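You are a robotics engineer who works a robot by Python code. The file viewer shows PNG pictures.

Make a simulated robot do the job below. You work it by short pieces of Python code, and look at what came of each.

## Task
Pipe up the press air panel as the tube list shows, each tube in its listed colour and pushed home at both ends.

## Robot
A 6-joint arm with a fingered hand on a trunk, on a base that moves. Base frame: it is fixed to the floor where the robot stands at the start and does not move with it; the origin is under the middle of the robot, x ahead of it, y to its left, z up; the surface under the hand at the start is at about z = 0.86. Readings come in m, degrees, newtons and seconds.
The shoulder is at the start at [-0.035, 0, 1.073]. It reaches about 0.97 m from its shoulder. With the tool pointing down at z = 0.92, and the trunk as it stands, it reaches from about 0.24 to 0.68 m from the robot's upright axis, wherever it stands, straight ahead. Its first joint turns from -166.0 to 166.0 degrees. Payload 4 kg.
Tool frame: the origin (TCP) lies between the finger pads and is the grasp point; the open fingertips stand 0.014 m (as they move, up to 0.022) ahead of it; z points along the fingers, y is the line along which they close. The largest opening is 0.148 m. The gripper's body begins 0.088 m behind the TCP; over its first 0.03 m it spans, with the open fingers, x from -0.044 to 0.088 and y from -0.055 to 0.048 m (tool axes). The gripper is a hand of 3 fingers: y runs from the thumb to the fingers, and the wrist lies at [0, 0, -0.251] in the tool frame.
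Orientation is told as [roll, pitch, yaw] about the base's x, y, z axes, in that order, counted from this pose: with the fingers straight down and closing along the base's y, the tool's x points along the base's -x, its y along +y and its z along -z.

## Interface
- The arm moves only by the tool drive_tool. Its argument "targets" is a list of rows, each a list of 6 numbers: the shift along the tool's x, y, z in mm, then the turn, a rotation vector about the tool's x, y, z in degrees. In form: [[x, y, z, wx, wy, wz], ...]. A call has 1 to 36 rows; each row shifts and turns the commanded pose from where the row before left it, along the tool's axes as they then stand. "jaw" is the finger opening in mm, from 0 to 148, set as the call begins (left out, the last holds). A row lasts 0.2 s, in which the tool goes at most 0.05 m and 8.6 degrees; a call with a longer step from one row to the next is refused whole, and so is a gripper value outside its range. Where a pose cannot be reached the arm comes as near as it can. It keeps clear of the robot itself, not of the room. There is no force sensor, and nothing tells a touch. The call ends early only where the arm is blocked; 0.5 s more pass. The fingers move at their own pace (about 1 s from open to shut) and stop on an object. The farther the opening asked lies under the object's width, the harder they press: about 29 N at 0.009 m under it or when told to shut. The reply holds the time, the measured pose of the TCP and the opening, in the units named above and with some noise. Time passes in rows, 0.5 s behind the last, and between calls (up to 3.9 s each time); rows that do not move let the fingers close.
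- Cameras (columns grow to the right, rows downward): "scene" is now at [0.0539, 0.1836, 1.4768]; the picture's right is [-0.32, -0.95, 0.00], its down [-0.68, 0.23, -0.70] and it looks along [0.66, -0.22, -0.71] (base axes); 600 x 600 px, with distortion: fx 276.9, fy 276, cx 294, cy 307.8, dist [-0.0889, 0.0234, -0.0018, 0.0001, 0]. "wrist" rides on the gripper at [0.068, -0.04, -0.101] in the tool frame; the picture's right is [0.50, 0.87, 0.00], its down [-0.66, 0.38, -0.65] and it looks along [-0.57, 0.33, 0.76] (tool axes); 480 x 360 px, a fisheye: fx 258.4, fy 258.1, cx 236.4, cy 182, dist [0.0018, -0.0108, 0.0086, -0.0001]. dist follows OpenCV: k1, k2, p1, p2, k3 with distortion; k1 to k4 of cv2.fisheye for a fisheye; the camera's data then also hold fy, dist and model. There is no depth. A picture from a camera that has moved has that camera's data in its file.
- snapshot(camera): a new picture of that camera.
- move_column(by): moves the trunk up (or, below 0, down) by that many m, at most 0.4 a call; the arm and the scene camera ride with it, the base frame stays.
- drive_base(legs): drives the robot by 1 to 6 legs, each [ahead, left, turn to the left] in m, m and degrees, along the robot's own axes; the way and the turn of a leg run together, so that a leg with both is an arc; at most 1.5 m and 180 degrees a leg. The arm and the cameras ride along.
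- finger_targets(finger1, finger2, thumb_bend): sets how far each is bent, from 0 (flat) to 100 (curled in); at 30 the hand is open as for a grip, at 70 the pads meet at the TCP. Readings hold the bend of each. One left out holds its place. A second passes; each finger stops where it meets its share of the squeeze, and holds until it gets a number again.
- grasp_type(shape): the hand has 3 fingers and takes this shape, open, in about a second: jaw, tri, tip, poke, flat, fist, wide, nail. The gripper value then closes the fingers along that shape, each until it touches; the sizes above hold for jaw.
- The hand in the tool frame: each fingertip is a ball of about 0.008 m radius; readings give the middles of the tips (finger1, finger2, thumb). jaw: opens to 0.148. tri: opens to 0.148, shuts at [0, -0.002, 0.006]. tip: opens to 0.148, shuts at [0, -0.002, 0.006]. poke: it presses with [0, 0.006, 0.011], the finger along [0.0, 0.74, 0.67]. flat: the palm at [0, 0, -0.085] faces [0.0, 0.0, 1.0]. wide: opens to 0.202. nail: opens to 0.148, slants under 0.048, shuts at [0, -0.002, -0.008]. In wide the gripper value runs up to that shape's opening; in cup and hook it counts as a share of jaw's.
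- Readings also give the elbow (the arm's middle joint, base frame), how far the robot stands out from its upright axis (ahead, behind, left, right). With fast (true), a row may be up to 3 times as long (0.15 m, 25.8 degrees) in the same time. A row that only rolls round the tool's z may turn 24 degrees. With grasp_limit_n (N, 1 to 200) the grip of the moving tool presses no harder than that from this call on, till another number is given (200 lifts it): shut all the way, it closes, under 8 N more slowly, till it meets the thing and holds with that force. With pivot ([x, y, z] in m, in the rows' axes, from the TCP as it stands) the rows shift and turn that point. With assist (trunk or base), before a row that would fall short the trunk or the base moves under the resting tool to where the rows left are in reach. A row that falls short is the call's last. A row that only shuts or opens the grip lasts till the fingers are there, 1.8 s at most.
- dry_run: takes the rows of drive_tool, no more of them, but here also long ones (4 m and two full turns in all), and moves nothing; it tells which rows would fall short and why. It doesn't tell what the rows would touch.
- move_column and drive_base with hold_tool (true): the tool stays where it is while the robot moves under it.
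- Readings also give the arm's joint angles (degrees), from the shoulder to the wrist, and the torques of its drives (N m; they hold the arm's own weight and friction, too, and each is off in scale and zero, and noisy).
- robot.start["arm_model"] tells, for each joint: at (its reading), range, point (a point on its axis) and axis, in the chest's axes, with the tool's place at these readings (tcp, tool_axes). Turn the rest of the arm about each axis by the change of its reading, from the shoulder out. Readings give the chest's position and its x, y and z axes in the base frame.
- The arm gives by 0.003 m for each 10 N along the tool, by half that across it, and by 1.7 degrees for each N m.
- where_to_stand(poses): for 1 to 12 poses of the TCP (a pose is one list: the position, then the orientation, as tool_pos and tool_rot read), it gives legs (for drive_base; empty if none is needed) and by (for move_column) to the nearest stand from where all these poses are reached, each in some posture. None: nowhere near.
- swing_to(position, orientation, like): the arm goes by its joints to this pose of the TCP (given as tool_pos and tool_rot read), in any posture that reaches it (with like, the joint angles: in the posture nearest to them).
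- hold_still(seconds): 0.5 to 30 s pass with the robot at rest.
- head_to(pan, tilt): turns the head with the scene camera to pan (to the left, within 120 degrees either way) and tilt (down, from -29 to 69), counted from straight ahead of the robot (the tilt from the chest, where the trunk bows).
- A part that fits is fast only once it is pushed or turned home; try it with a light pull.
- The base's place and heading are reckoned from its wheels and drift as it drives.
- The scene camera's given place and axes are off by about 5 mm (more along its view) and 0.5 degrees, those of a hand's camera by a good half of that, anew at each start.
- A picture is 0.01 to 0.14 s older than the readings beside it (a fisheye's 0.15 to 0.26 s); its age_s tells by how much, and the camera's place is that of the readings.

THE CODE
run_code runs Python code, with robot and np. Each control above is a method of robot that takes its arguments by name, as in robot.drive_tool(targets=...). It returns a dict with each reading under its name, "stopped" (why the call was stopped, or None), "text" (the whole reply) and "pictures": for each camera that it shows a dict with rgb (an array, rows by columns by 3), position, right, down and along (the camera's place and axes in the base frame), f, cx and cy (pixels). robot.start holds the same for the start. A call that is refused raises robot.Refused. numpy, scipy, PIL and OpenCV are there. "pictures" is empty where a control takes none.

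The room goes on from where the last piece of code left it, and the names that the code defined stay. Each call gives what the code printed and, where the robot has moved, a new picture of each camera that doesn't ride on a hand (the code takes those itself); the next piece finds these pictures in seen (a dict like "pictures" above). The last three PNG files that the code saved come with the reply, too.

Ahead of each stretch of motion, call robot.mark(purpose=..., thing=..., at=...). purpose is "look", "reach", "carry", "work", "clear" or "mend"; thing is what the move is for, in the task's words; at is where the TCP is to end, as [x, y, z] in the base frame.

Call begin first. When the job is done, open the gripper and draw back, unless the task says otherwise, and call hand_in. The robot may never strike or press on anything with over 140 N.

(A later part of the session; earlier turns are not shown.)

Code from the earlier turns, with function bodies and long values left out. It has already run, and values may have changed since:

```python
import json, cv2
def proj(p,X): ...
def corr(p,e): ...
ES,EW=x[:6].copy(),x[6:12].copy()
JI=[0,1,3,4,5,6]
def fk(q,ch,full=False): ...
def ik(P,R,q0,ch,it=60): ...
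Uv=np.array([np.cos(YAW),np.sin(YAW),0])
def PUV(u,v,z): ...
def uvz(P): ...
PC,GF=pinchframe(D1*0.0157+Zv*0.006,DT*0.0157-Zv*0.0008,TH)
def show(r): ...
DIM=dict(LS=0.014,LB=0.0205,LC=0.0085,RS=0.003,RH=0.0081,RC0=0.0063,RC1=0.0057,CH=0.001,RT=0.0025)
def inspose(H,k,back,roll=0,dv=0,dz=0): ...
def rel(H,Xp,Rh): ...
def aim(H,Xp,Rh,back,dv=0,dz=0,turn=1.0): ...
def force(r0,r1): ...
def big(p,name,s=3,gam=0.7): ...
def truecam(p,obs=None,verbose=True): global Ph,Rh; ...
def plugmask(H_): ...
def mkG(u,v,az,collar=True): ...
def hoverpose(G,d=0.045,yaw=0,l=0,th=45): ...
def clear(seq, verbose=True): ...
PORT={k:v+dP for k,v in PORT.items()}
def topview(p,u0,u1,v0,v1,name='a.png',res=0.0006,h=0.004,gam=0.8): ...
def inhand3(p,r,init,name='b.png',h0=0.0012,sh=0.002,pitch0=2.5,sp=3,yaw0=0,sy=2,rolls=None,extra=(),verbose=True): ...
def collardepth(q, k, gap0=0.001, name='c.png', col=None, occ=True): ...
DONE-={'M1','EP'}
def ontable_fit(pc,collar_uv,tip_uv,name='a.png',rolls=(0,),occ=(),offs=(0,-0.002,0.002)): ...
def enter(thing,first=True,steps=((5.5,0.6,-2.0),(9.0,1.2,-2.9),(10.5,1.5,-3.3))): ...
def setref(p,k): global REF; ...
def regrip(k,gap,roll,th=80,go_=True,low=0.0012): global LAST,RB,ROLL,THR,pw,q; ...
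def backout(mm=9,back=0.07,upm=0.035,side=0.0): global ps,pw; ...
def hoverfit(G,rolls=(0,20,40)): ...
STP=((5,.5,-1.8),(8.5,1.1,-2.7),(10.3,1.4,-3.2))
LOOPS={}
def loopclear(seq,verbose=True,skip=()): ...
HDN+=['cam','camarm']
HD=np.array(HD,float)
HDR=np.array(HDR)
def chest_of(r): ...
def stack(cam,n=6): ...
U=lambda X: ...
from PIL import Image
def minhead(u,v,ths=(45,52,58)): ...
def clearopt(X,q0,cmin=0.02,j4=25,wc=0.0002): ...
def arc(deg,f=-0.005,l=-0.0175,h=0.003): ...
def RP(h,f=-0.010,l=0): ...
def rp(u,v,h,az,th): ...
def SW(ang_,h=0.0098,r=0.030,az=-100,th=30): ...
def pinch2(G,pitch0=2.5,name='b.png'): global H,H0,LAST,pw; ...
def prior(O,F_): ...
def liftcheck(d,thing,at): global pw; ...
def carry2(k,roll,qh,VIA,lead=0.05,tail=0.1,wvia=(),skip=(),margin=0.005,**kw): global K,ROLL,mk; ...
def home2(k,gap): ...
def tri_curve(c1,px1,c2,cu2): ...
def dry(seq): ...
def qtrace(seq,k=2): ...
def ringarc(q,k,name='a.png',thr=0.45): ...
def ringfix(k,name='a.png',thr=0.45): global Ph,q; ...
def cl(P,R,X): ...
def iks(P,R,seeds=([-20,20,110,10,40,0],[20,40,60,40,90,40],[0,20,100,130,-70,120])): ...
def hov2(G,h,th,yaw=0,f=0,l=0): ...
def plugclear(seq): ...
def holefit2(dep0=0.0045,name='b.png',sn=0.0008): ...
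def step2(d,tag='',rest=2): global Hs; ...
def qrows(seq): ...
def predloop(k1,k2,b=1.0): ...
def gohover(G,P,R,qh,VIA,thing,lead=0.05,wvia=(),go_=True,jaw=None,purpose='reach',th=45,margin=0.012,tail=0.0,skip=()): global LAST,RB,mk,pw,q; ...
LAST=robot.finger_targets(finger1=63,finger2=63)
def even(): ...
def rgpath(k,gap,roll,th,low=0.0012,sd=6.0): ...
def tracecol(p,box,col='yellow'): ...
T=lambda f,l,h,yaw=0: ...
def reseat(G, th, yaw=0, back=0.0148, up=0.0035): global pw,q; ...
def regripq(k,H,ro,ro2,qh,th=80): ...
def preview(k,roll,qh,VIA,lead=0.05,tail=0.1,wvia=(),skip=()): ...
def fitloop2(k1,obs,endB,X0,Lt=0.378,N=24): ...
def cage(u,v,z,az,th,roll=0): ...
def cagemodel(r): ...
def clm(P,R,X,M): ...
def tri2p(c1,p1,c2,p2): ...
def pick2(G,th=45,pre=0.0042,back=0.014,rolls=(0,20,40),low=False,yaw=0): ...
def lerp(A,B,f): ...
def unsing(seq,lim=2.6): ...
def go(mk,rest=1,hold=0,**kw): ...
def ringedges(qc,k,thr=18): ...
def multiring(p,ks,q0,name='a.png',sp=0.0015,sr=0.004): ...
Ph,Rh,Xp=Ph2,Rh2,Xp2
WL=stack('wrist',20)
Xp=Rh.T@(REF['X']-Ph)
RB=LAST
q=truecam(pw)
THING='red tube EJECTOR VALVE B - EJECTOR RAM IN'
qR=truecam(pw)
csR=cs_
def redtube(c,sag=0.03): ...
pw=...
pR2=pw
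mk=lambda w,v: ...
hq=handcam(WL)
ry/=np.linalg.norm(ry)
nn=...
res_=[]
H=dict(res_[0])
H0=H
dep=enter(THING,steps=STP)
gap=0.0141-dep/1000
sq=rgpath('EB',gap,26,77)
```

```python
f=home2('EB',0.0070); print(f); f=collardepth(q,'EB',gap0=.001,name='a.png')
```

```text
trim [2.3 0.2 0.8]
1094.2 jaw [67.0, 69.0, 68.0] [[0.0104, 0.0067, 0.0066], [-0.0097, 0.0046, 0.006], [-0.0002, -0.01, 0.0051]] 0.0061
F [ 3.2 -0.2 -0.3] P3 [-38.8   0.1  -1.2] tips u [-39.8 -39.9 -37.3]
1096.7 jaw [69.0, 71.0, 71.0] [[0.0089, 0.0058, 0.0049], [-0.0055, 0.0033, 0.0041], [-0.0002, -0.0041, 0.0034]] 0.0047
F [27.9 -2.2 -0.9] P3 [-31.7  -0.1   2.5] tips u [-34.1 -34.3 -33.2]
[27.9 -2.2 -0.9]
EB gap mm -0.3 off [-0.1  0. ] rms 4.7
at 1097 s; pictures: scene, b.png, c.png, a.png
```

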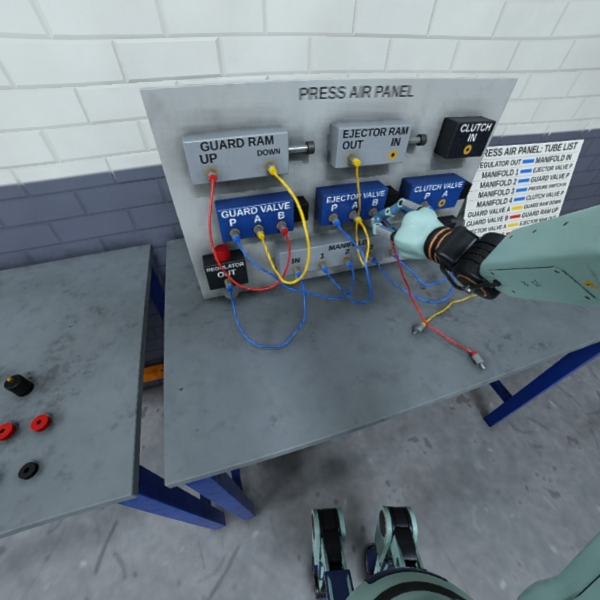

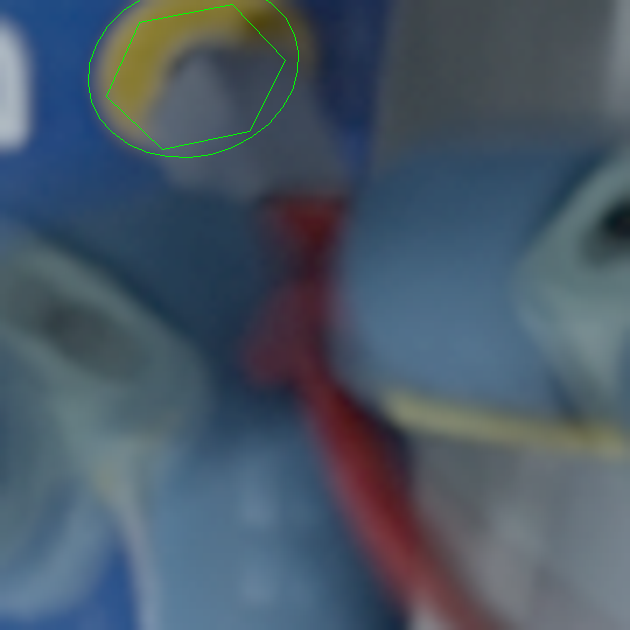

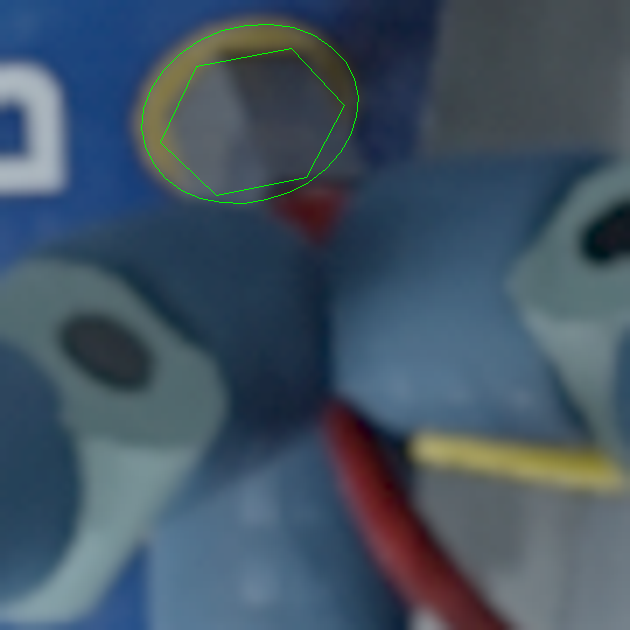

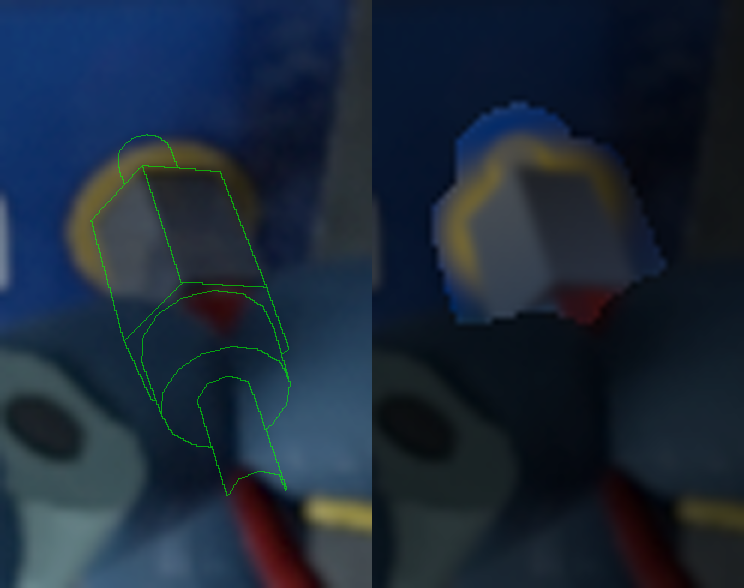

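```python
DONE.add('EB'); backout(9,back=.085,upm=.055); q=truecam(pw); f=collardepth(q,'EB',gap0=.0005,name='b.png',occ=False); show(LAST)
ps=stack('scene',8); cs_=corr(ps,ES); topview(ps,0.24,0.56,-0.50,-0.05,name='a.png',res=0.0005)
```

```text
unloaded F [ 6.3 -0.2 -1. ]
t 1099.8 err mm [ 2.8  0.5 -2.5] deg 0.15 q [23.1, -7.8, 0.0, 121.5, 110.8, 49.9, 80.7]
rings ['EI'] true-read uvz mm [-0.4 -1.6 -0.4] deg 0.22
EB gap mm 0.2 off [ 0.1 -0.4] rms 5.9
1099.8 jaw [61.0, 61.0, 61.0] [[0.0217, 0.0123, 0.006], [-0.022, 0.0127, 0.0062], [0.0007, -0.0246, 0.0065]] 0.0346
at 1100 s; pictures: scene, w.png, b.png, a.png
```

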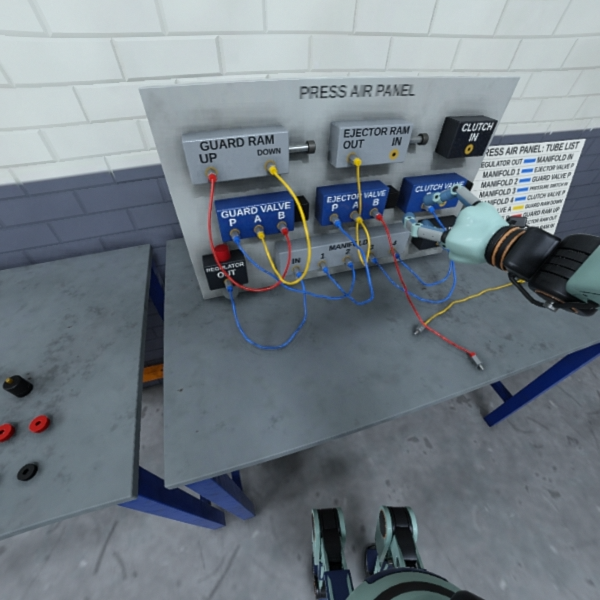

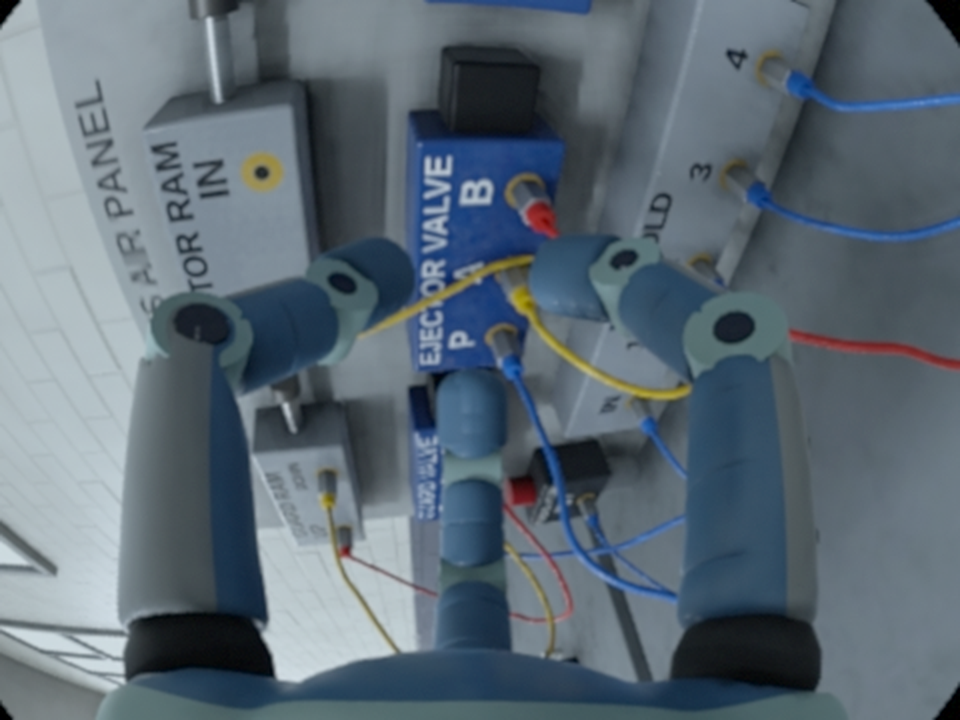

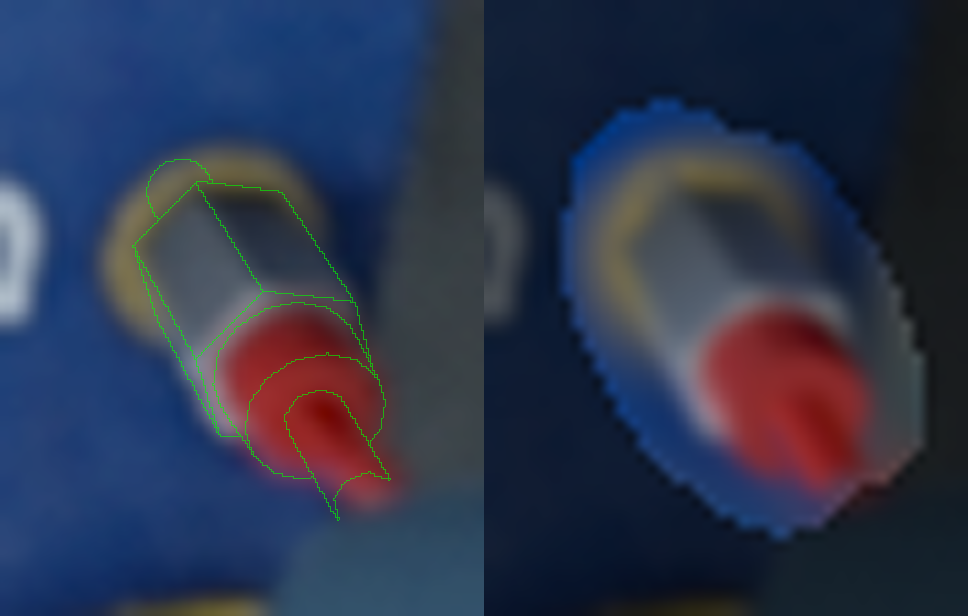

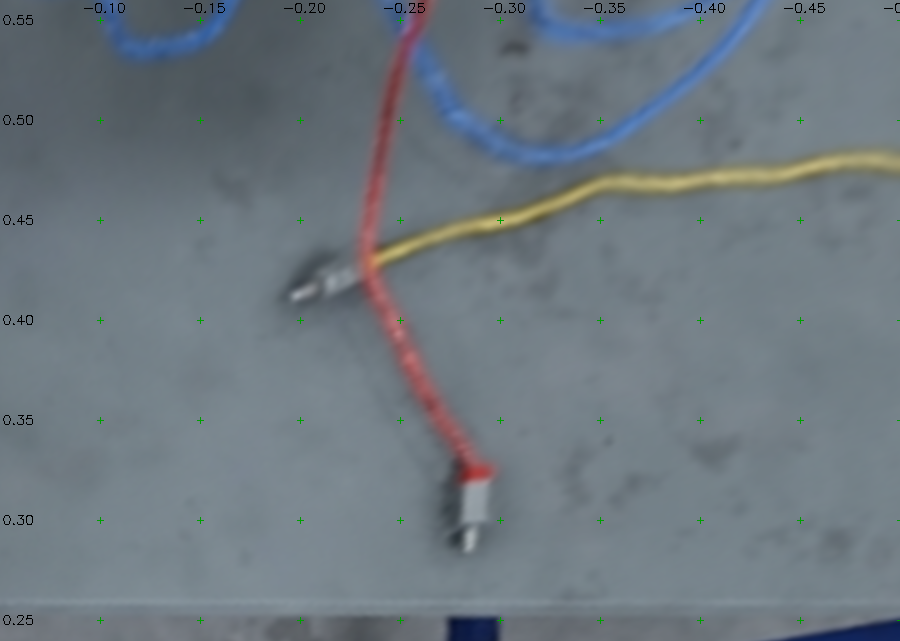

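```python
G=mkG(.325,-.288,174); G=ontable_fit(cs_,proj(cs_,G['O']-G['a']*0.026)[0],proj(cs_,G['O']+G['a']*0.014)[0],name='b.png')
# M4-CP loop from the two pictures taken during the lift
s7=lambda a:(np.array(a,float)+.5)/7-.5+[370,190]
sc=s7([(195,470),(240,520),(300,580),(350,635),(385,662),(440,662),(500,638),(545,595),(570,520),(567,460),(552,370),(535,295),(500,235),(460,180),(435,140)])
wr=np.array([(752,208),(775,224),(810,229),(855,227),(880,212),(900,175),(906,140),(895,112),(865,95),(820,89),(780,91),(740,104),(700,120),(678,126)],float)/2
old=LOOPS['M4-CP']
X=fitloop2('M4',[(csR,sc),(qR,wr)],PORT['CP']-Uv*0.029,[PUV(.55,-.235,.915),PUV(.50,-.27,.90),PUV(.50,-.32,.94),PUV(.54,-.31,1.02)]); LOOPS['M4-CP']=LOOPS.pop('M4-tail'); print(uvz(X)[::2].round(3).tolist())
S=tracecol(ps,(360,205,490,375),'red'); pts=[]
for y in range(16,146,8):
    x=S[y].argmax(); pts.append((x+360,y+205))
print(pts)
wr2=np.array([(545,225),(560,240),(795,335),(850,345),(900,350),(958,364)],float)/2
X=fitloop2('EB',[(cs_,np.array(pts,float))],G['O']-G['a']*0.028,[PUV(.52,-.16,1.02),PUV(.42,-.20,.92)]); print(uvz(X)[::2].round(3).tolist())
J=cv2.resize(ps['rgb'][190:380,340:530],None,fx=4,fy=4,interpolation=cv2.INTER_CUBIC).copy()
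for k_,L_ in LOOPS.items(): cv2.polylines(J,[((proj(cs_,L_)-[340,190]+.5)*4).astype(np.int32)],False,(0,255,0),1)
J2=cv2.resize(pw['rgb'],None,fx=2,fy=2,interpolation=cv2.INTER_CUBIC).copy()
for k_,L_ in LOOPS.items(): cv2.polylines(J2,[((proj(q,L_)+.5)*2).astype(np.int32)],False,(0,255,0),1)
Image.fromarray(np.concatenate([J[:720],J2],1)).save('a.png')
for th in (39,35):
    for d in (0,.045):
        P,R=hoverpose(G,d,th=th); print(th,d,iks(P,R)[0],{k:cl(P,R,L_[:-3] if k=='EB-tail' else L_) for k,L_ in LOOPS.items() if cl(P,R,L_)[0]<70})
```

```text
O uvz [ 0.2964 -0.2811  0.8682] az 173.8 init az 174.0 roll -24 rms 4.8
[[0.59, -0.237, 0.942], [0.561, -0.246, 0.934], [0.539, -0.263, 0.919], [0.523, -0.283, 0.901], [0.519, -0.313, 0.893], [0.524, -0.344, 0.895], [0.535, -0.369, 0.91], [0.548, -0.372, 0.938], [0.56, -0.363, 0.966], [0.569, -0.351, 0.993], [0.577, -0.334, 1.019], [0.584, -0.313, 1.041], [0.592, -0.291, 1.062]]
[(np.int64(360), 221), (np.int64(386), 229), (np.int64(368), 237), (np.int64(369), 245), (np.int64(368), 253), (np.int64(395), 261), (np.int64(397), 269), (np.int64(400), 277), (np.int64(404), 285), (np.int64(406), 293), (np.int64(410), 301), (np.int64(414), 309), (np.int64(419), 317), (np.int64(425), 325), (np.int64(437), 333), (np.int64(449), 341), (np.int64(463), 349)]
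[[0.59, -0.155, 1.062], [0.591, -0.131, 1.048], [0.571, -0.129, 1.019], [0.548, -0.139, 0.998], [0.525, -0.165, 0.992], [0.5, -0.177, 0.971], [0.476, -0.184, 0.948], [0.452, -0.193, 0.924], [0.427, -0.205, 0.904], [0.402, -0.221, 0.888], [0.377, -0.242, 0.879], [0.351, -0.264, 0.873], [0.324, -0.284, 0.869]]
39 0 [16, 29, 80, -14, 94, -24] {'EB-tail': (10, 'f1')}
39 0.045 [15, 31, 71, -13, 102, -25] {'M4-CP': (61, 'body'), 'EB-tail': (24, 'f1')}
35 0 [17, 26, 83, -12, 90, -25] {'EB-tail': (11, 'f1')}
35 0.045 [16, 28, 74, -12, 98, -25] {'EB-tail': (27, 'f1')}
at 1100 s; pictures: b.png, a.png
```

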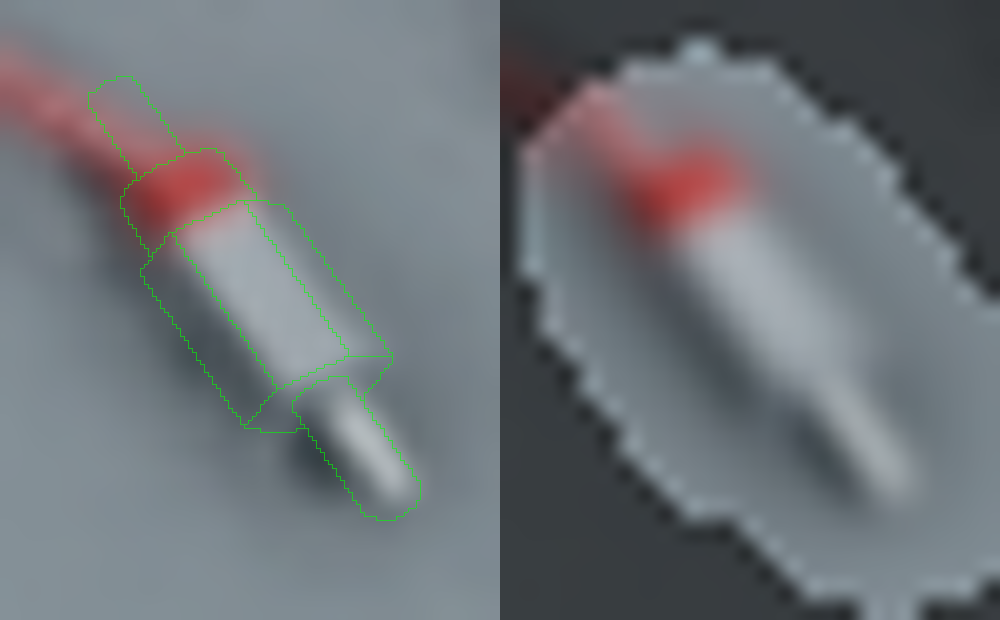

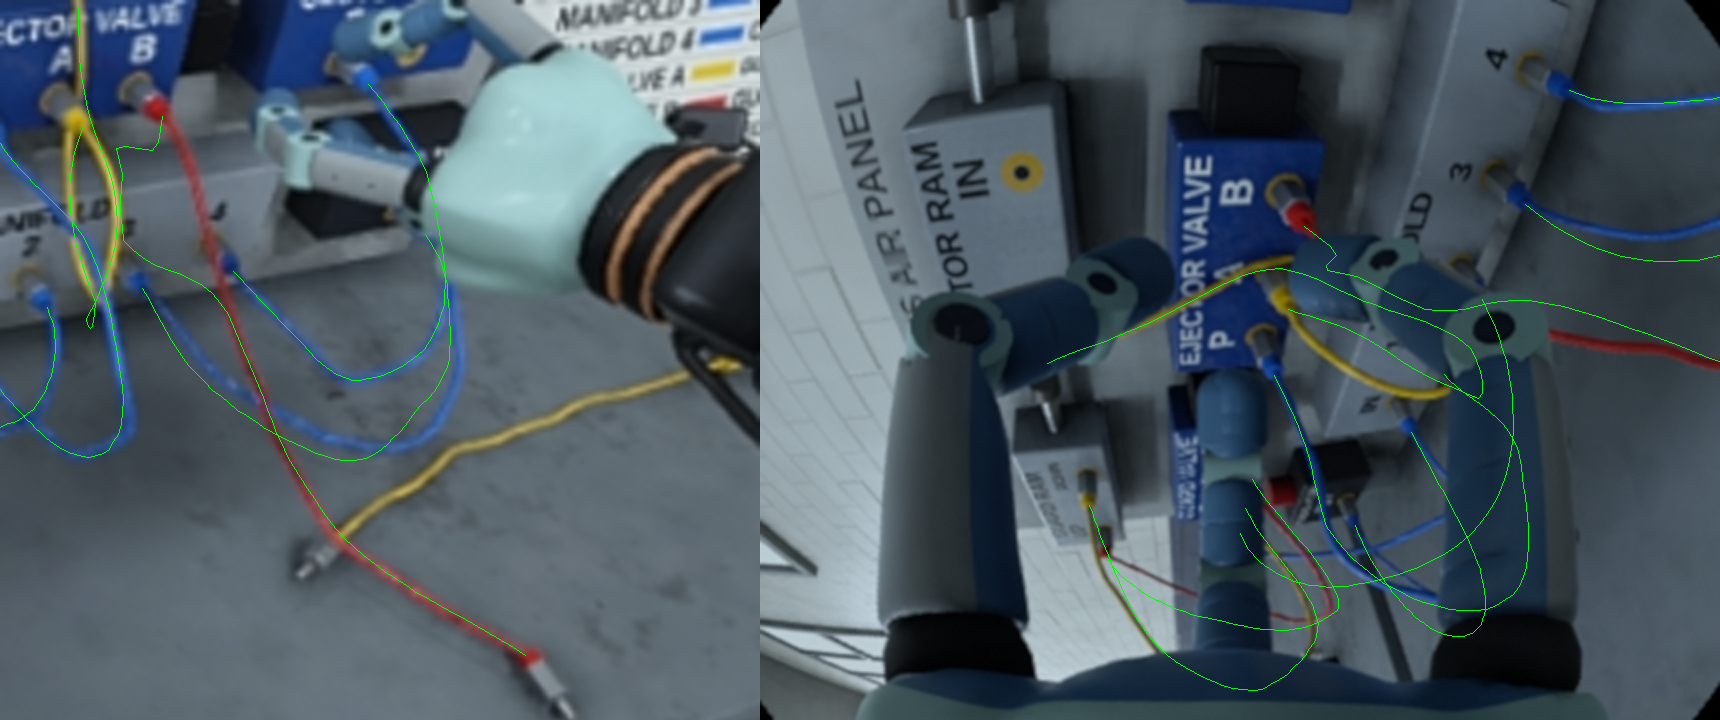

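```python
sc=(np.array([(160,110),(188,150),(205,220),(228,310),(258,390),(285,460),(320,520),(345,545),(420,595),(480,628),(525,655)],float)+.5)/4-.5+[340,190]
X=fitloop2('EB',[(cs_,sc),(q,wr2[[0,1,2,3,4,5]][2:])],G['O']-G['a']*0.028,[PUV(.52,-.16,1.02),PUV(.42,-.20,.92)]); print(uvz(X)[::2].round(3).tolist())
P,R=hoverpose(G,.045,th=39); print(uvz(P+R@PC))
VIA=[PUV(.44,-.25,1.12),PUV(.37,-.285,1.02)]
gohover(G,P,R,[15,31,71,-13,102,-25],VIA,THING,lead=0.0,tail=0.12,th=39,go_=False)
```

```text
[[0.59, -0.155, 1.062], [0.56, -0.158, 1.053], [0.536, -0.158, 1.033], [0.517, -0.161, 1.009], [0.499, -0.169, 0.984], [0.482, -0.178, 0.959], [0.463, -0.187, 0.935], [0.44, -0.194, 0.916], [0.414, -0.203, 0.901], [0.391, -0.222, 0.891], [0.368, -0.242, 0.882], [0.347, -0.263, 0.875], [0.324, -0.284, 0.869]]
[ 0.3366 -0.2855  0.9073]
rows 32 ok True ikerr 0.0 qend [ 15.  31.  71. -13. 102. -25.] min [ 15.  -8.  70. -13.  50. -25.] max [ 39.  31. 122. 111. 102.  81.] step [2. 3. 3. 4. 2. 4.] zmin 0.898 umax 0.5342
panel clearance mm 86.8 (31, 'body')
loop EB-tail 22 mm (31, 'f1', [0.347, -0.263, 0.876])
loops 0.022
0 [ 24.  -8. 121. 110.  50.  80.] [ 0.503 -0.177  1.106] az -13 el 28
2 [ 28.  -8. 119. 102.  53.  73.] [ 0.491 -0.194  1.112] az -2 el 30
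4 [ 32.  -7. 115.  94.  57.  66.] [ 0.477 -0.211  1.117] az 11 el 27
6 [ 35.  -6. 111.  85.  61.  59.] [ 0.464 -0.226  1.119] az 23 el 22
8 [ 37.  -5. 106.  77.  64.  52.] [ 0.452 -0.24   1.12 ] az 34 el 14
10 [ 39.  -4. 101.  69.  68.  45.] [ 0.44 -0.25  1.12] az 43 el 4
12 [39. -2. 96. 60. 71. 37.] [ 0.428 -0.259  1.115] az 53 el -6
14 [39.  0. 92. 51. 75. 30.] [ 0.414 -0.267  1.101] az 63 el -16
16 [38.  3. 87. 42. 79. 22.] [ 0.401 -0.274  1.082] az 75 el -25
18 [35.  6. 83. 33. 82. 15.] [ 0.388 -0.28   1.059] az 90 el -32
20 [32. 10. 80. 25. 86.  7.] [ 0.377 -0.284  1.036] az 108 el -35
22 [29. 13. 77. 16. 90. -0.] [ 0.369 -0.285  1.016] az 125 el -34
24 [25. 16. 74.  7. 93. -7.] [ 0.361 -0.286  0.998] az 142 el -31
26 [ 21.  20.  72.  -1.  97. -15.] [ 0.354 -0.286  0.978] az 157 el -24
28 [ 17.  24.  70. -10. 101. -22.] [ 0.348 -0.287  0.958] az 169 el -16
30 [ 15.  30.  70. -13. 102. -25.] [ 0.338 -0.286  0.917] az 174 el -7
31 [ 15.  31.  71. -13. 102. -25.] [ 0.337 -0.285  0.907] az 174 el -6
at 1100 s; pictures: scene
```

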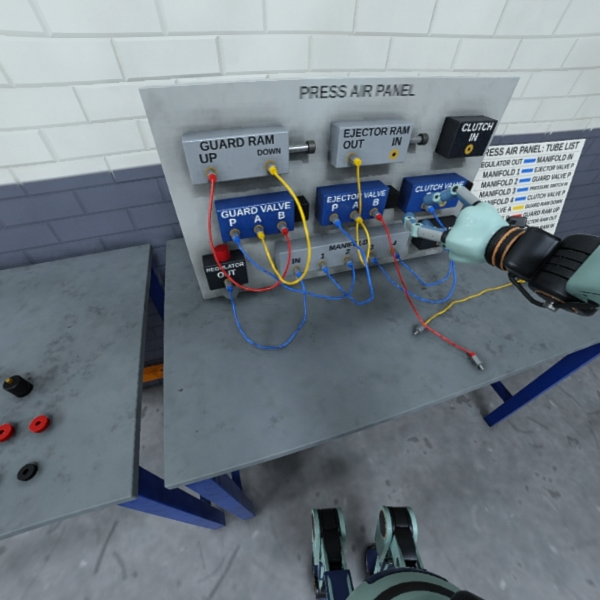

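```python
print(sorted(set(HDN)), [ (n,HD[i].round(3).tolist(),HDR[i]) for i,n in enumerate(HDN) if n in('body','wrist')][:12])
sq=mk(7.5,.04); ch=chest_of(LAST); qq=np.array(LAST['joint angles'])[JI]
for i,(P_,R_) in enumerate(sq):
    qq,e=ik(P_,R_,qq,ch)
    if i>=20 and i%2==1:
        p,r_,pts,axs=fk(qq,ch,True); print(i,uvz(P_-R_[:,2]*0.251).round(3),uvz(pts[2:]).round(3).tolist())
```

```text
['body', 'cam', 'camarm', 'f1', 'f2', 'thumb'] [('body', [0.0, 0.0, -0.12], np.float64(0.046)), ('body', [0.0, 0.0, -0.15], np.float64(0.042)), ('body', [0.0, 0.0, -0.18], np.float64(0.036)), ('body', [0.0, 0.0, -0.215], np.float64(0.04)), ('body', [0.0, 0.0, -0.25], np.float64(0.05))]
21 [ 0.344 -0.345  1.274] [[0.109, -0.089, 1.295], [0.189, -0.172, 1.314], [0.344, -0.344, 1.274], [0.35, -0.327, 1.207]]
23 [ 0.378 -0.337  1.259] [[0.127, -0.098, 1.284], [0.213, -0.176, 1.301], [0.378, -0.337, 1.258], [0.373, -0.322, 1.19]]
25 [ 0.414 -0.326  1.236] [[0.148, -0.104, 1.27], [0.238, -0.177, 1.284], [0.414, -0.325, 1.235], [0.397, -0.314, 1.169]]
27 [ 0.45  -0.31   1.205] [[0.17, -0.109, 1.253], [0.266, -0.175, 1.263], [0.45, -0.31, 1.204], [0.421, -0.303, 1.141]]
29 [ 0.483 -0.292  1.163] [[0.195, -0.111, 1.233], [0.295, -0.172, 1.235], [0.483, -0.292, 1.162], [0.444, -0.291, 1.105]]
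31 [ 0.491 -0.302  1.112] [[0.211, -0.123, 1.213], [0.31, -0.184, 1.204], [0.491, -0.302, 1.112], [0.447, -0.297, 1.057]]
at 1100 s; pictures: none, as the robot has not moved
```

```python
if gohover(G,P,R,[15,31,71,-13,102,-25],VIA,THING,lead=0.0,tail=0.12,th=39): G=hoverfit(G)
```

```text
rows 32 ok True ikerr 0.0 qend [ 15.  31.  71. -13. 102. -25.] min [ 15.  -8.  70. -13.  50. -25.] max [ 39.  31. 122. 111. 102.  81.] step [2. 3. 3. 4. 2. 4.] zmin 0.898 umax 0.5342
panel clearance mm 86.8 (31, 'body')
loop EB-tail 22 mm (31, 'f1', [0.347, -0.263, 0.876])
loops 0.022
t 1106.7 err mm [-0.1 -1.2  0.8] deg 0.52 q [15.2, 30.9, 0.0, 70.2, -13.4, 102.9, -25.5]
rings [] true-read uvz mm [0.2 2.1 0.3] deg 0.22
O uvz [ 0.2972 -0.2813  0.8684] az 174.5 init az 173.5 roll 40 rms 3.4
tips in plug frame (fwd,left,up) [[-40.6, -19.1, 39.7], [-40.9, 16.9, 38.8]] hand yaw vs plug -0.9
at 1108 s; pictures: scene, w.png, a.png
```

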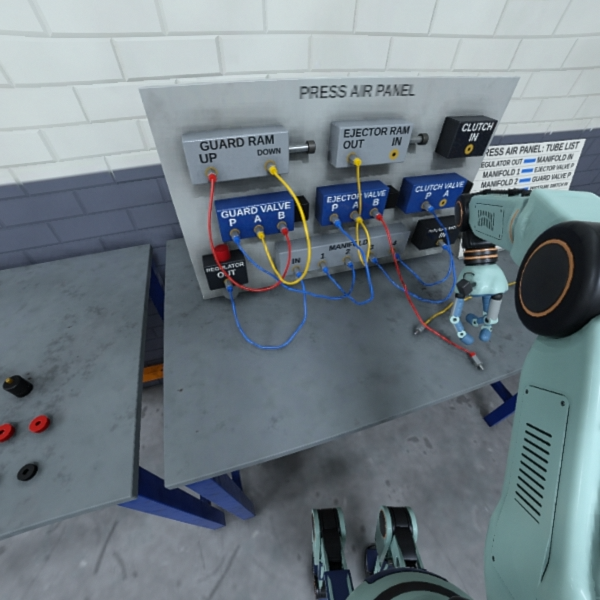

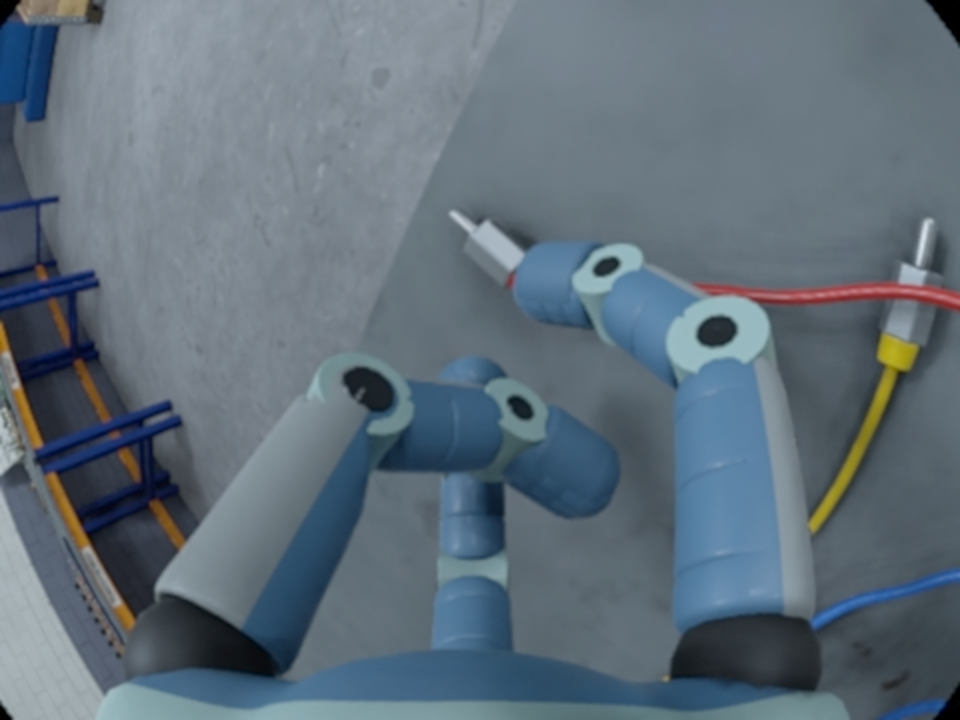

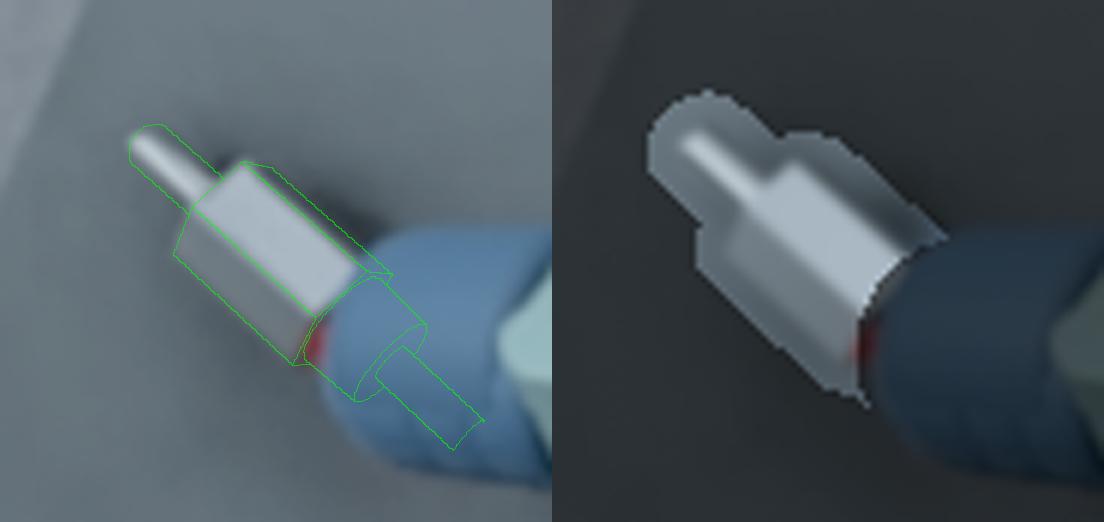

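```python
G=pick2(G,th=39); print('even',even())
```

```text
t 1110.0 err mm [0.1 1.6 5.4] deg 0.32 q [15.9, 29.0, 0.0, 80.4, -14.1, 93.9, -24.2]
bench force [ -1.4   1.8 -15.5]
rings [] true-read uvz mm [ 0.4  2.3 -0.7] deg 0.21
O uvz [ 0.2973 -0.2813  0.8683] az 175.5 init az 175.0 roll -16 rms 5.6
tips in plug frame (fwd,left,up) [[-14.6, -19.6, 1.4], [-12.7, 16.1, 1.2]] hand yaw vs plug -1.2
1110.9 fingers [67.0, 67.0, 100.0] [[0.0142, 0.0036, 0.006], [-0.0137, 0.003, 0.006], [0.0, 0.0281, -0.0379]] 0.0373
pitch before 6.2 F [-1.3  0.6 -4.9]
pinch in plug frame mm [-11.8   0.    1. ] yaw,pitch [2.6 5.8] roll 48 tip(G) [29.2  0.9  4.9] rms 6.7
even True
at 1111 s; pictures: scene, a.png, b.png
```

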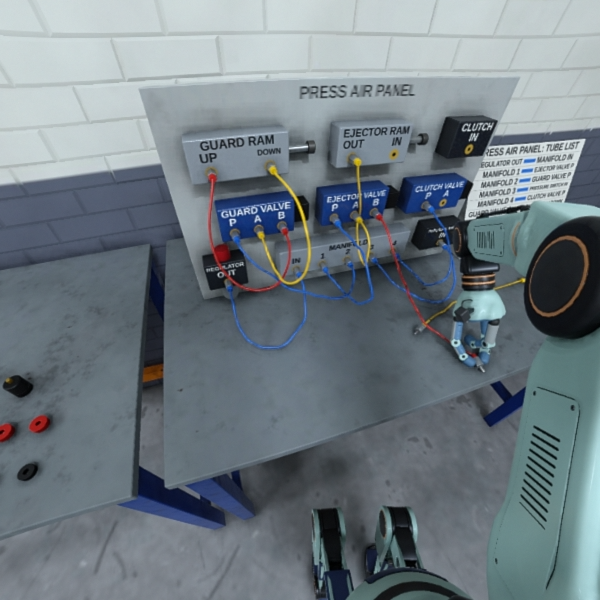

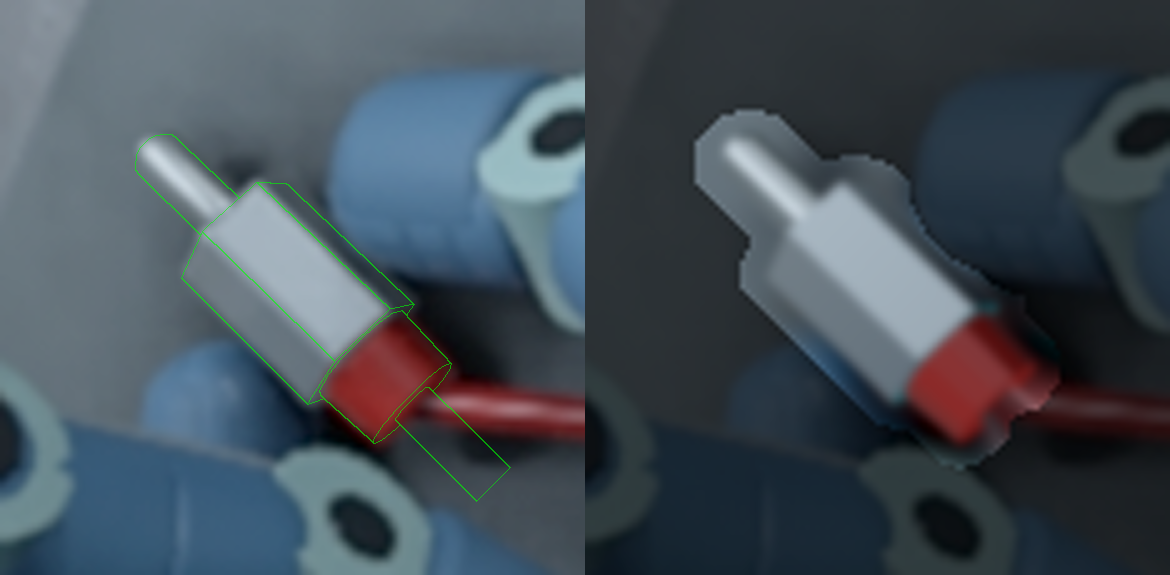

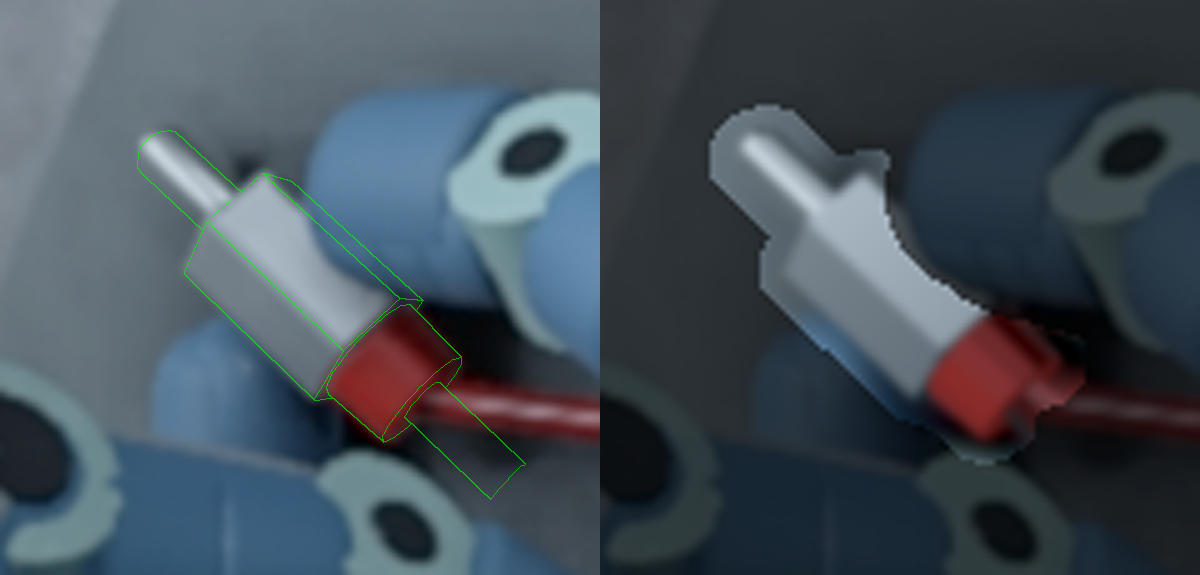

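```python
LAST=robot.finger_targets(finger1=75,finger2=75); show(LAST); print(force(RB,LAST),even())
pw=stack('wrist',8); H=H0=inhand3(pw,LAST,H,rolls=(30,45,60),pitch0=7)
for ro in (0,10,20):
    P,R=inspose(H,'EI',-0.007,ro); r_=iks(P,R); print(ro,r_,{k:cl(P,R,L_) for k,L_ in LOOPS.items() if cl(P,R,L_)[0]<40})
    print('    tri',regripq('EI',H,ro,ro,r_[0],80))
```

```text
1111.9 fingers [67.0, 68.0, 100.0] [[0.0131, 0.0034, 0.006], [-0.0131, 0.0011, 0.0062], [0.0, 0.0281, -0.0379]] 0.0375
[-0.7  0.1 -1.2] True
pinch in plug frame mm [-12.6   0.3   0.1] yaw,pitch [-0.1  6.7] roll 49 tip(G) [30.7 -0.3  7. ] rms 6.82
0 [[5, 10, 58, 16, 64, 156], [5, 10, 58, -164, -64, -24]] {}
    tri (np.float64(0.0), [5, 10, 58, 16, 64, 156], [12, -6, 108, 113, 31, 61], 'J5', np.float64(16.0), np.float64(113.0), '|J6|min', np.float64(28.0), 'J7', np.float64(61.0), np.float64(156.0), 'step', np.float64(5.0))
10 [[10, 13, 55, 27, 69, 155], [10, 13, 55, -153, -69, -25]] {}
    tri (np.float64(0.0), [10, 13, 55, 27, 69, 155], [13, -6, 107, 111, 34, 73], 'J5', np.float64(27.0), np.float64(111.0), '|J6|min', np.float64(33.0), 'J7', np.float64(73.0), np.float64(155.0), 'step', np.float64(4.0))
20 [[14, 16, 52, 37, 75, 156], [14, 16, 52, -143, -75, -24]] {}
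    tri (np.float64(0.0), [14, 16, 52, 37, 75, 156], [14, -5, 107, 110, 37, 83], 'J5', np.float64(37.0), np.float64(110.0), '|J6|min', np.float64(37.0), 'J7', np.float64(83.0), np.float64(156.0), 'step', np.float64(4.0))
at 1112 s; pictures: scene, b.png
```

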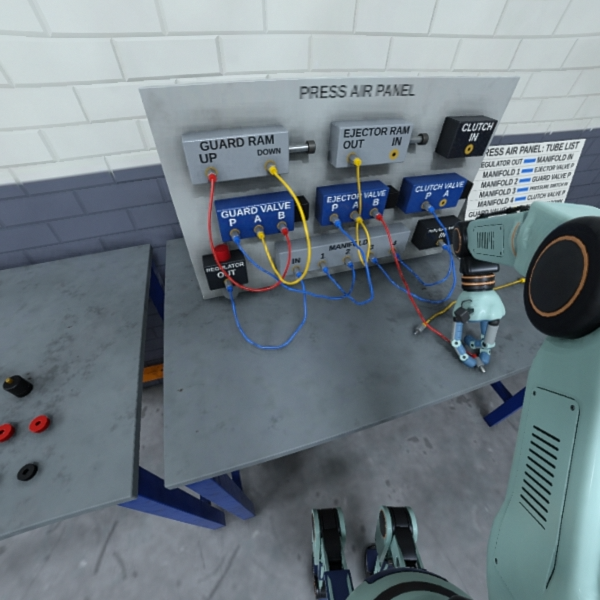

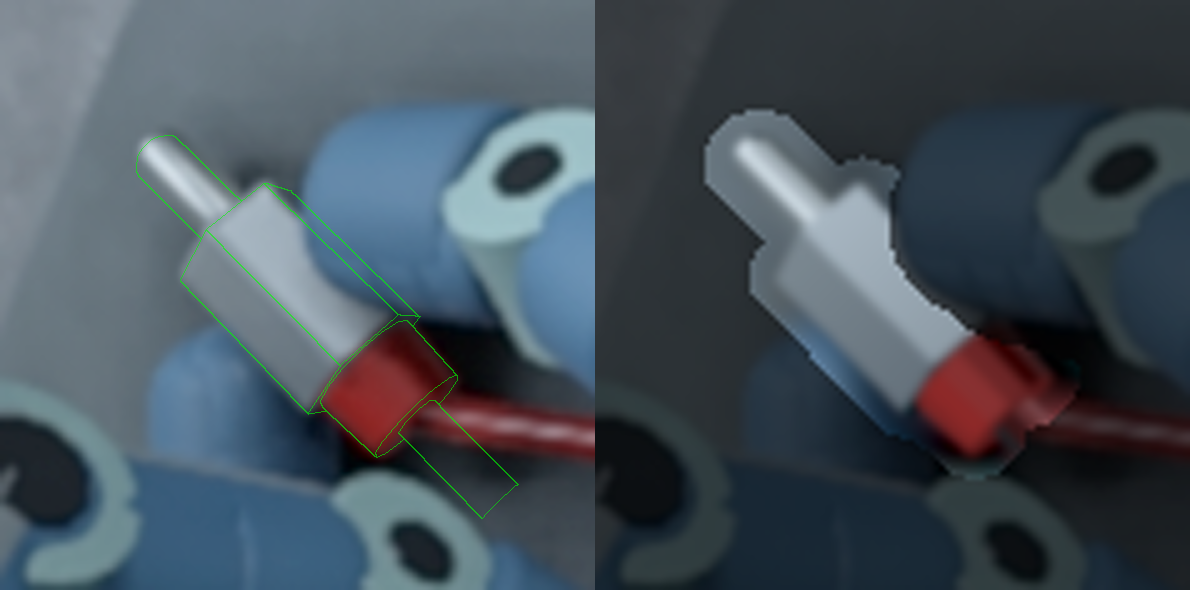

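```python
VIA=[PUV(.33,-.28,.935),PUV(.375,-.268,1.06),PUV(.455,-.23,1.175),PUV(.525,-.187,1.197)]
sq=preview('EI',10,[10,13,55,27,69,155],VIA,lead=0.06,tail=0.1,skip=('EB-tail',))
```

```text
rows 31 ok True ikerr 0.0 qend [ 11.   9.  61.  28.  68. 153.] min [ 11.  -1.  61. -14.  68. -24.] max [ 20.  29.  82.  28.  93. 153.] step [2. 3. 3. 2. 1. 7.] zmin 0.8636 umax 0.5853
panel clearance mm 35.8 (30, 'f21')
True 0.036 0.06 True {'EB-tail': 8}
0 [ 16.  28.  81. -14.  93. -24.] [ 0.311 -0.283  0.873] az 174 el -7
2 [ 16.  23.  81. -12.  92. -17.] [ 0.321 -0.282  0.906] az 169 el -13
4 [17. 19. 82. -9. 91. -5.] [ 0.329 -0.28   0.931] az 158 el -20
6 [18. 15. 82. -6. 89.  7.] [ 0.338 -0.278  0.959] az 147 el -28
8 [19. 11. 82. -3. 87. 20.] [ 0.347 -0.276  0.988] az 134 el -35
10 [19.  8. 82. -0. 85. 32.] [ 0.357 -0.274  1.017] az 119 el -42
12 [20.  5. 81.  3. 84. 45.] [ 0.369 -0.27   1.047] az 100 el -46
14 [20.  3. 79.  6. 82. 57.] [ 0.383 -0.265  1.076] az 80 el -46
16 [20.  1. 78.  9. 80. 71.] [ 0.399 -0.258  1.107] az 61 el -43
18 [20. -1. 75. 12. 78. 84.] [ 0.418 -0.249  1.138] az 45 el -37
20 [19. -1. 73. 15. 76. 98.] [ 0.44  -0.238  1.163] az 33 el -28
22 [ 18.  -1.  71.  19.  74. 112.] [ 0.463 -0.226  1.179] az 23 el -20
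24 [ 17.   0.  69.  22.  72. 127.] [ 0.489 -0.208  1.19 ] az 14 el -13
26 [ 15.   2.  67.  26.  70. 141.] [ 0.517 -0.191  1.197] az 6 el -8
28 [ 13.   5.  65.  28.  68. 153.] [ 0.547 -0.179  1.193] az -1 el -6
30 [ 11.   9.  61.  28.  68. 153.] [ 0.576 -0.172  1.179] az 1 el -7
at 1112 s; pictures: scene
```

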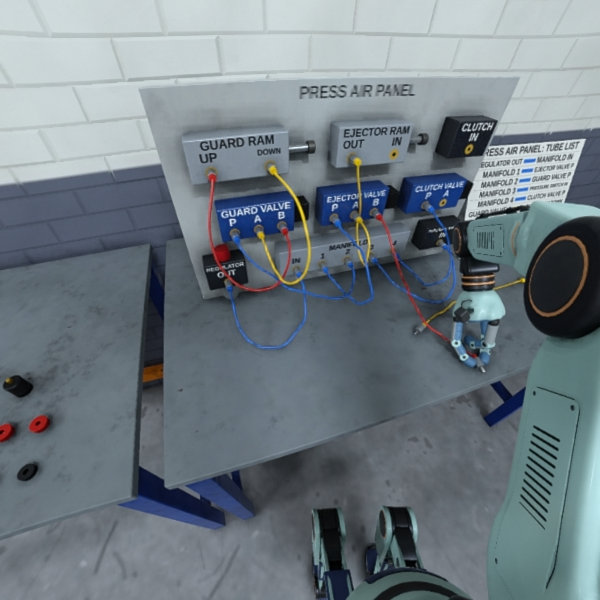

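```python
WV=[(14,94,18),(34,88,66),(36,76,112)]
sq=preview('EI',10,[10,13,55,27,69,155],VIA,lead=0.06,tail=0.1,wvia=WV,skip=('EB-tail',))
```

```text
rows 29 ok True ikerr 0.0 qend [ 11.   9.  61.  28.  68. 153.] min [ 11.  -0.  61. -14.  68. -24.] max [ 35.  29.  81.  36.  94. 153.] step [ 4.  3.  3.  3.  3. 12.] zmin 0.8636 umax 0.5853
panel clearance mm 35.8 (28, 'f21')
True 0.036 0.06 True {'EB-tail': 8}
0 [ 16.  28.  81. -14.  93. -24.] [ 0.311 -0.283  0.873] az 174 el -7
2 [ 18.  24.  80. -10.  94. -19.] [ 0.32  -0.282  0.903] az 167 el -13
4 [21. 22. 79. -3. 94. -9.] [ 0.326 -0.281  0.924] az 153 el -18
6 [24. 19. 78.  4. 94.  1.] [ 0.334 -0.279  0.947] az 138 el -22
8 [27. 17. 78. 10. 94. 11.] [ 0.342 -0.277  0.973] az 123 el -25
10 [29. 14. 77. 17. 94. 23.] [ 0.351 -0.275  1.   ] az 107 el -26
12 [32. 12. 78. 23. 93. 34.] [ 0.361 -0.273  1.026] az 91 el -25
14 [34.  9. 78. 29. 91. 47.] [ 0.371 -0.269  1.051] az 76 el -22
16 [35.  7. 79. 33. 89. 61.] [ 0.385 -0.264  1.08 ] az 61 el -20
18 [33.  3. 77. 35. 86. 78.] [ 0.405 -0.255  1.117] az 47 el -18
20 [31.  1. 76. 36. 81. 95.] [ 0.429 -0.244  1.152] az 33 el -14
22 [ 27.  -0.  75.  36.  76. 112.] [ 0.457 -0.229  1.176] az 20 el -9
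24 [ 21.   1.  71.  34.  72. 133.] [ 0.497 -0.203  1.193] az 9 el -6
26 [ 13.   5.  65.  28.  68. 153.] [ 0.547 -0.179  1.193] az -1 el -6
28 [ 11.   9.  61.  28.  68. 153.] [ 0.576 -0.172  1.179] az 1 el -7
at 1112 s; pictures: scene
```

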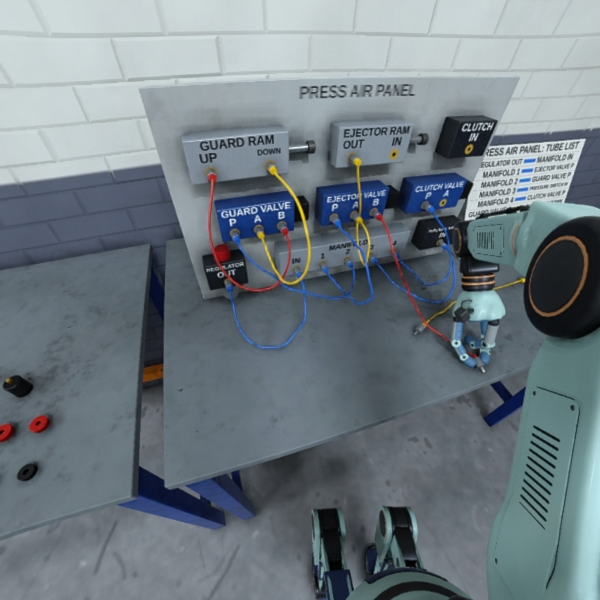

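```python
if liftcheck(PUV(.004,.001,.012),THING,inspose(H,'EI',.014,10)[0]) and even():
    e=carry2('EI',10,[10,13,55,27,69,155],VIA,lead=0.04,tail=0.1,wvia=WV,skip=('EB-tail',),pitch0=7,sp=2.5)
```

```text
tips [[0.0131, 0.0034, 0.006], [-0.0131, 0.0011, 0.0062]] dist 26.3
rows 29 ok True ikerr 0.0 qend [ 11.   9.  61.  28.  68. 153.] min [ 11.  -0.  61. -14.  68. -24.] max [ 35.  29.  79.  36.  95. 153.] step [ 4.  3.  3.  3.  3. 11.] zmin 0.8753 umax 0.5853
panel clearance mm 35.8 (28, 'f21')
t 1119.2 err mm [-2.   0.7  1.3] deg 0.46 q [11.0, 9.0, 0.0, 61.1, 28.5, 67.7, 152.3]
1119.2 fingers [67.0, 68.0, 100.0] [[0.0131, 0.0034, 0.006], [-0.0131, 0.0011, 0.0062], [0.0, 0.0281, -0.0379]] 0.0375
pinch in plug frame mm [-12.3  -0.1   1.4] yaw,pitch [-1.   7.8] roll 55 tip(G) [30.5 -0.4  6.2] rms 5.49
  EI [ 2.8 -1.8] q 0.042 r 9.62 True
rings ['EI'] cam shift uvz mm [ 1.3 -1.  -0.1] res px [-0.01 -0.03]
tip-port uvz mm [-15.7  -0.1   0.3] yaw,pitch [-1.   1.2]
patches ['EI', 'EIl', 't0', 't1', 't2', 't3', 't4', 't5']
at 1119 s; pictures: scene, b.png, w.png
```

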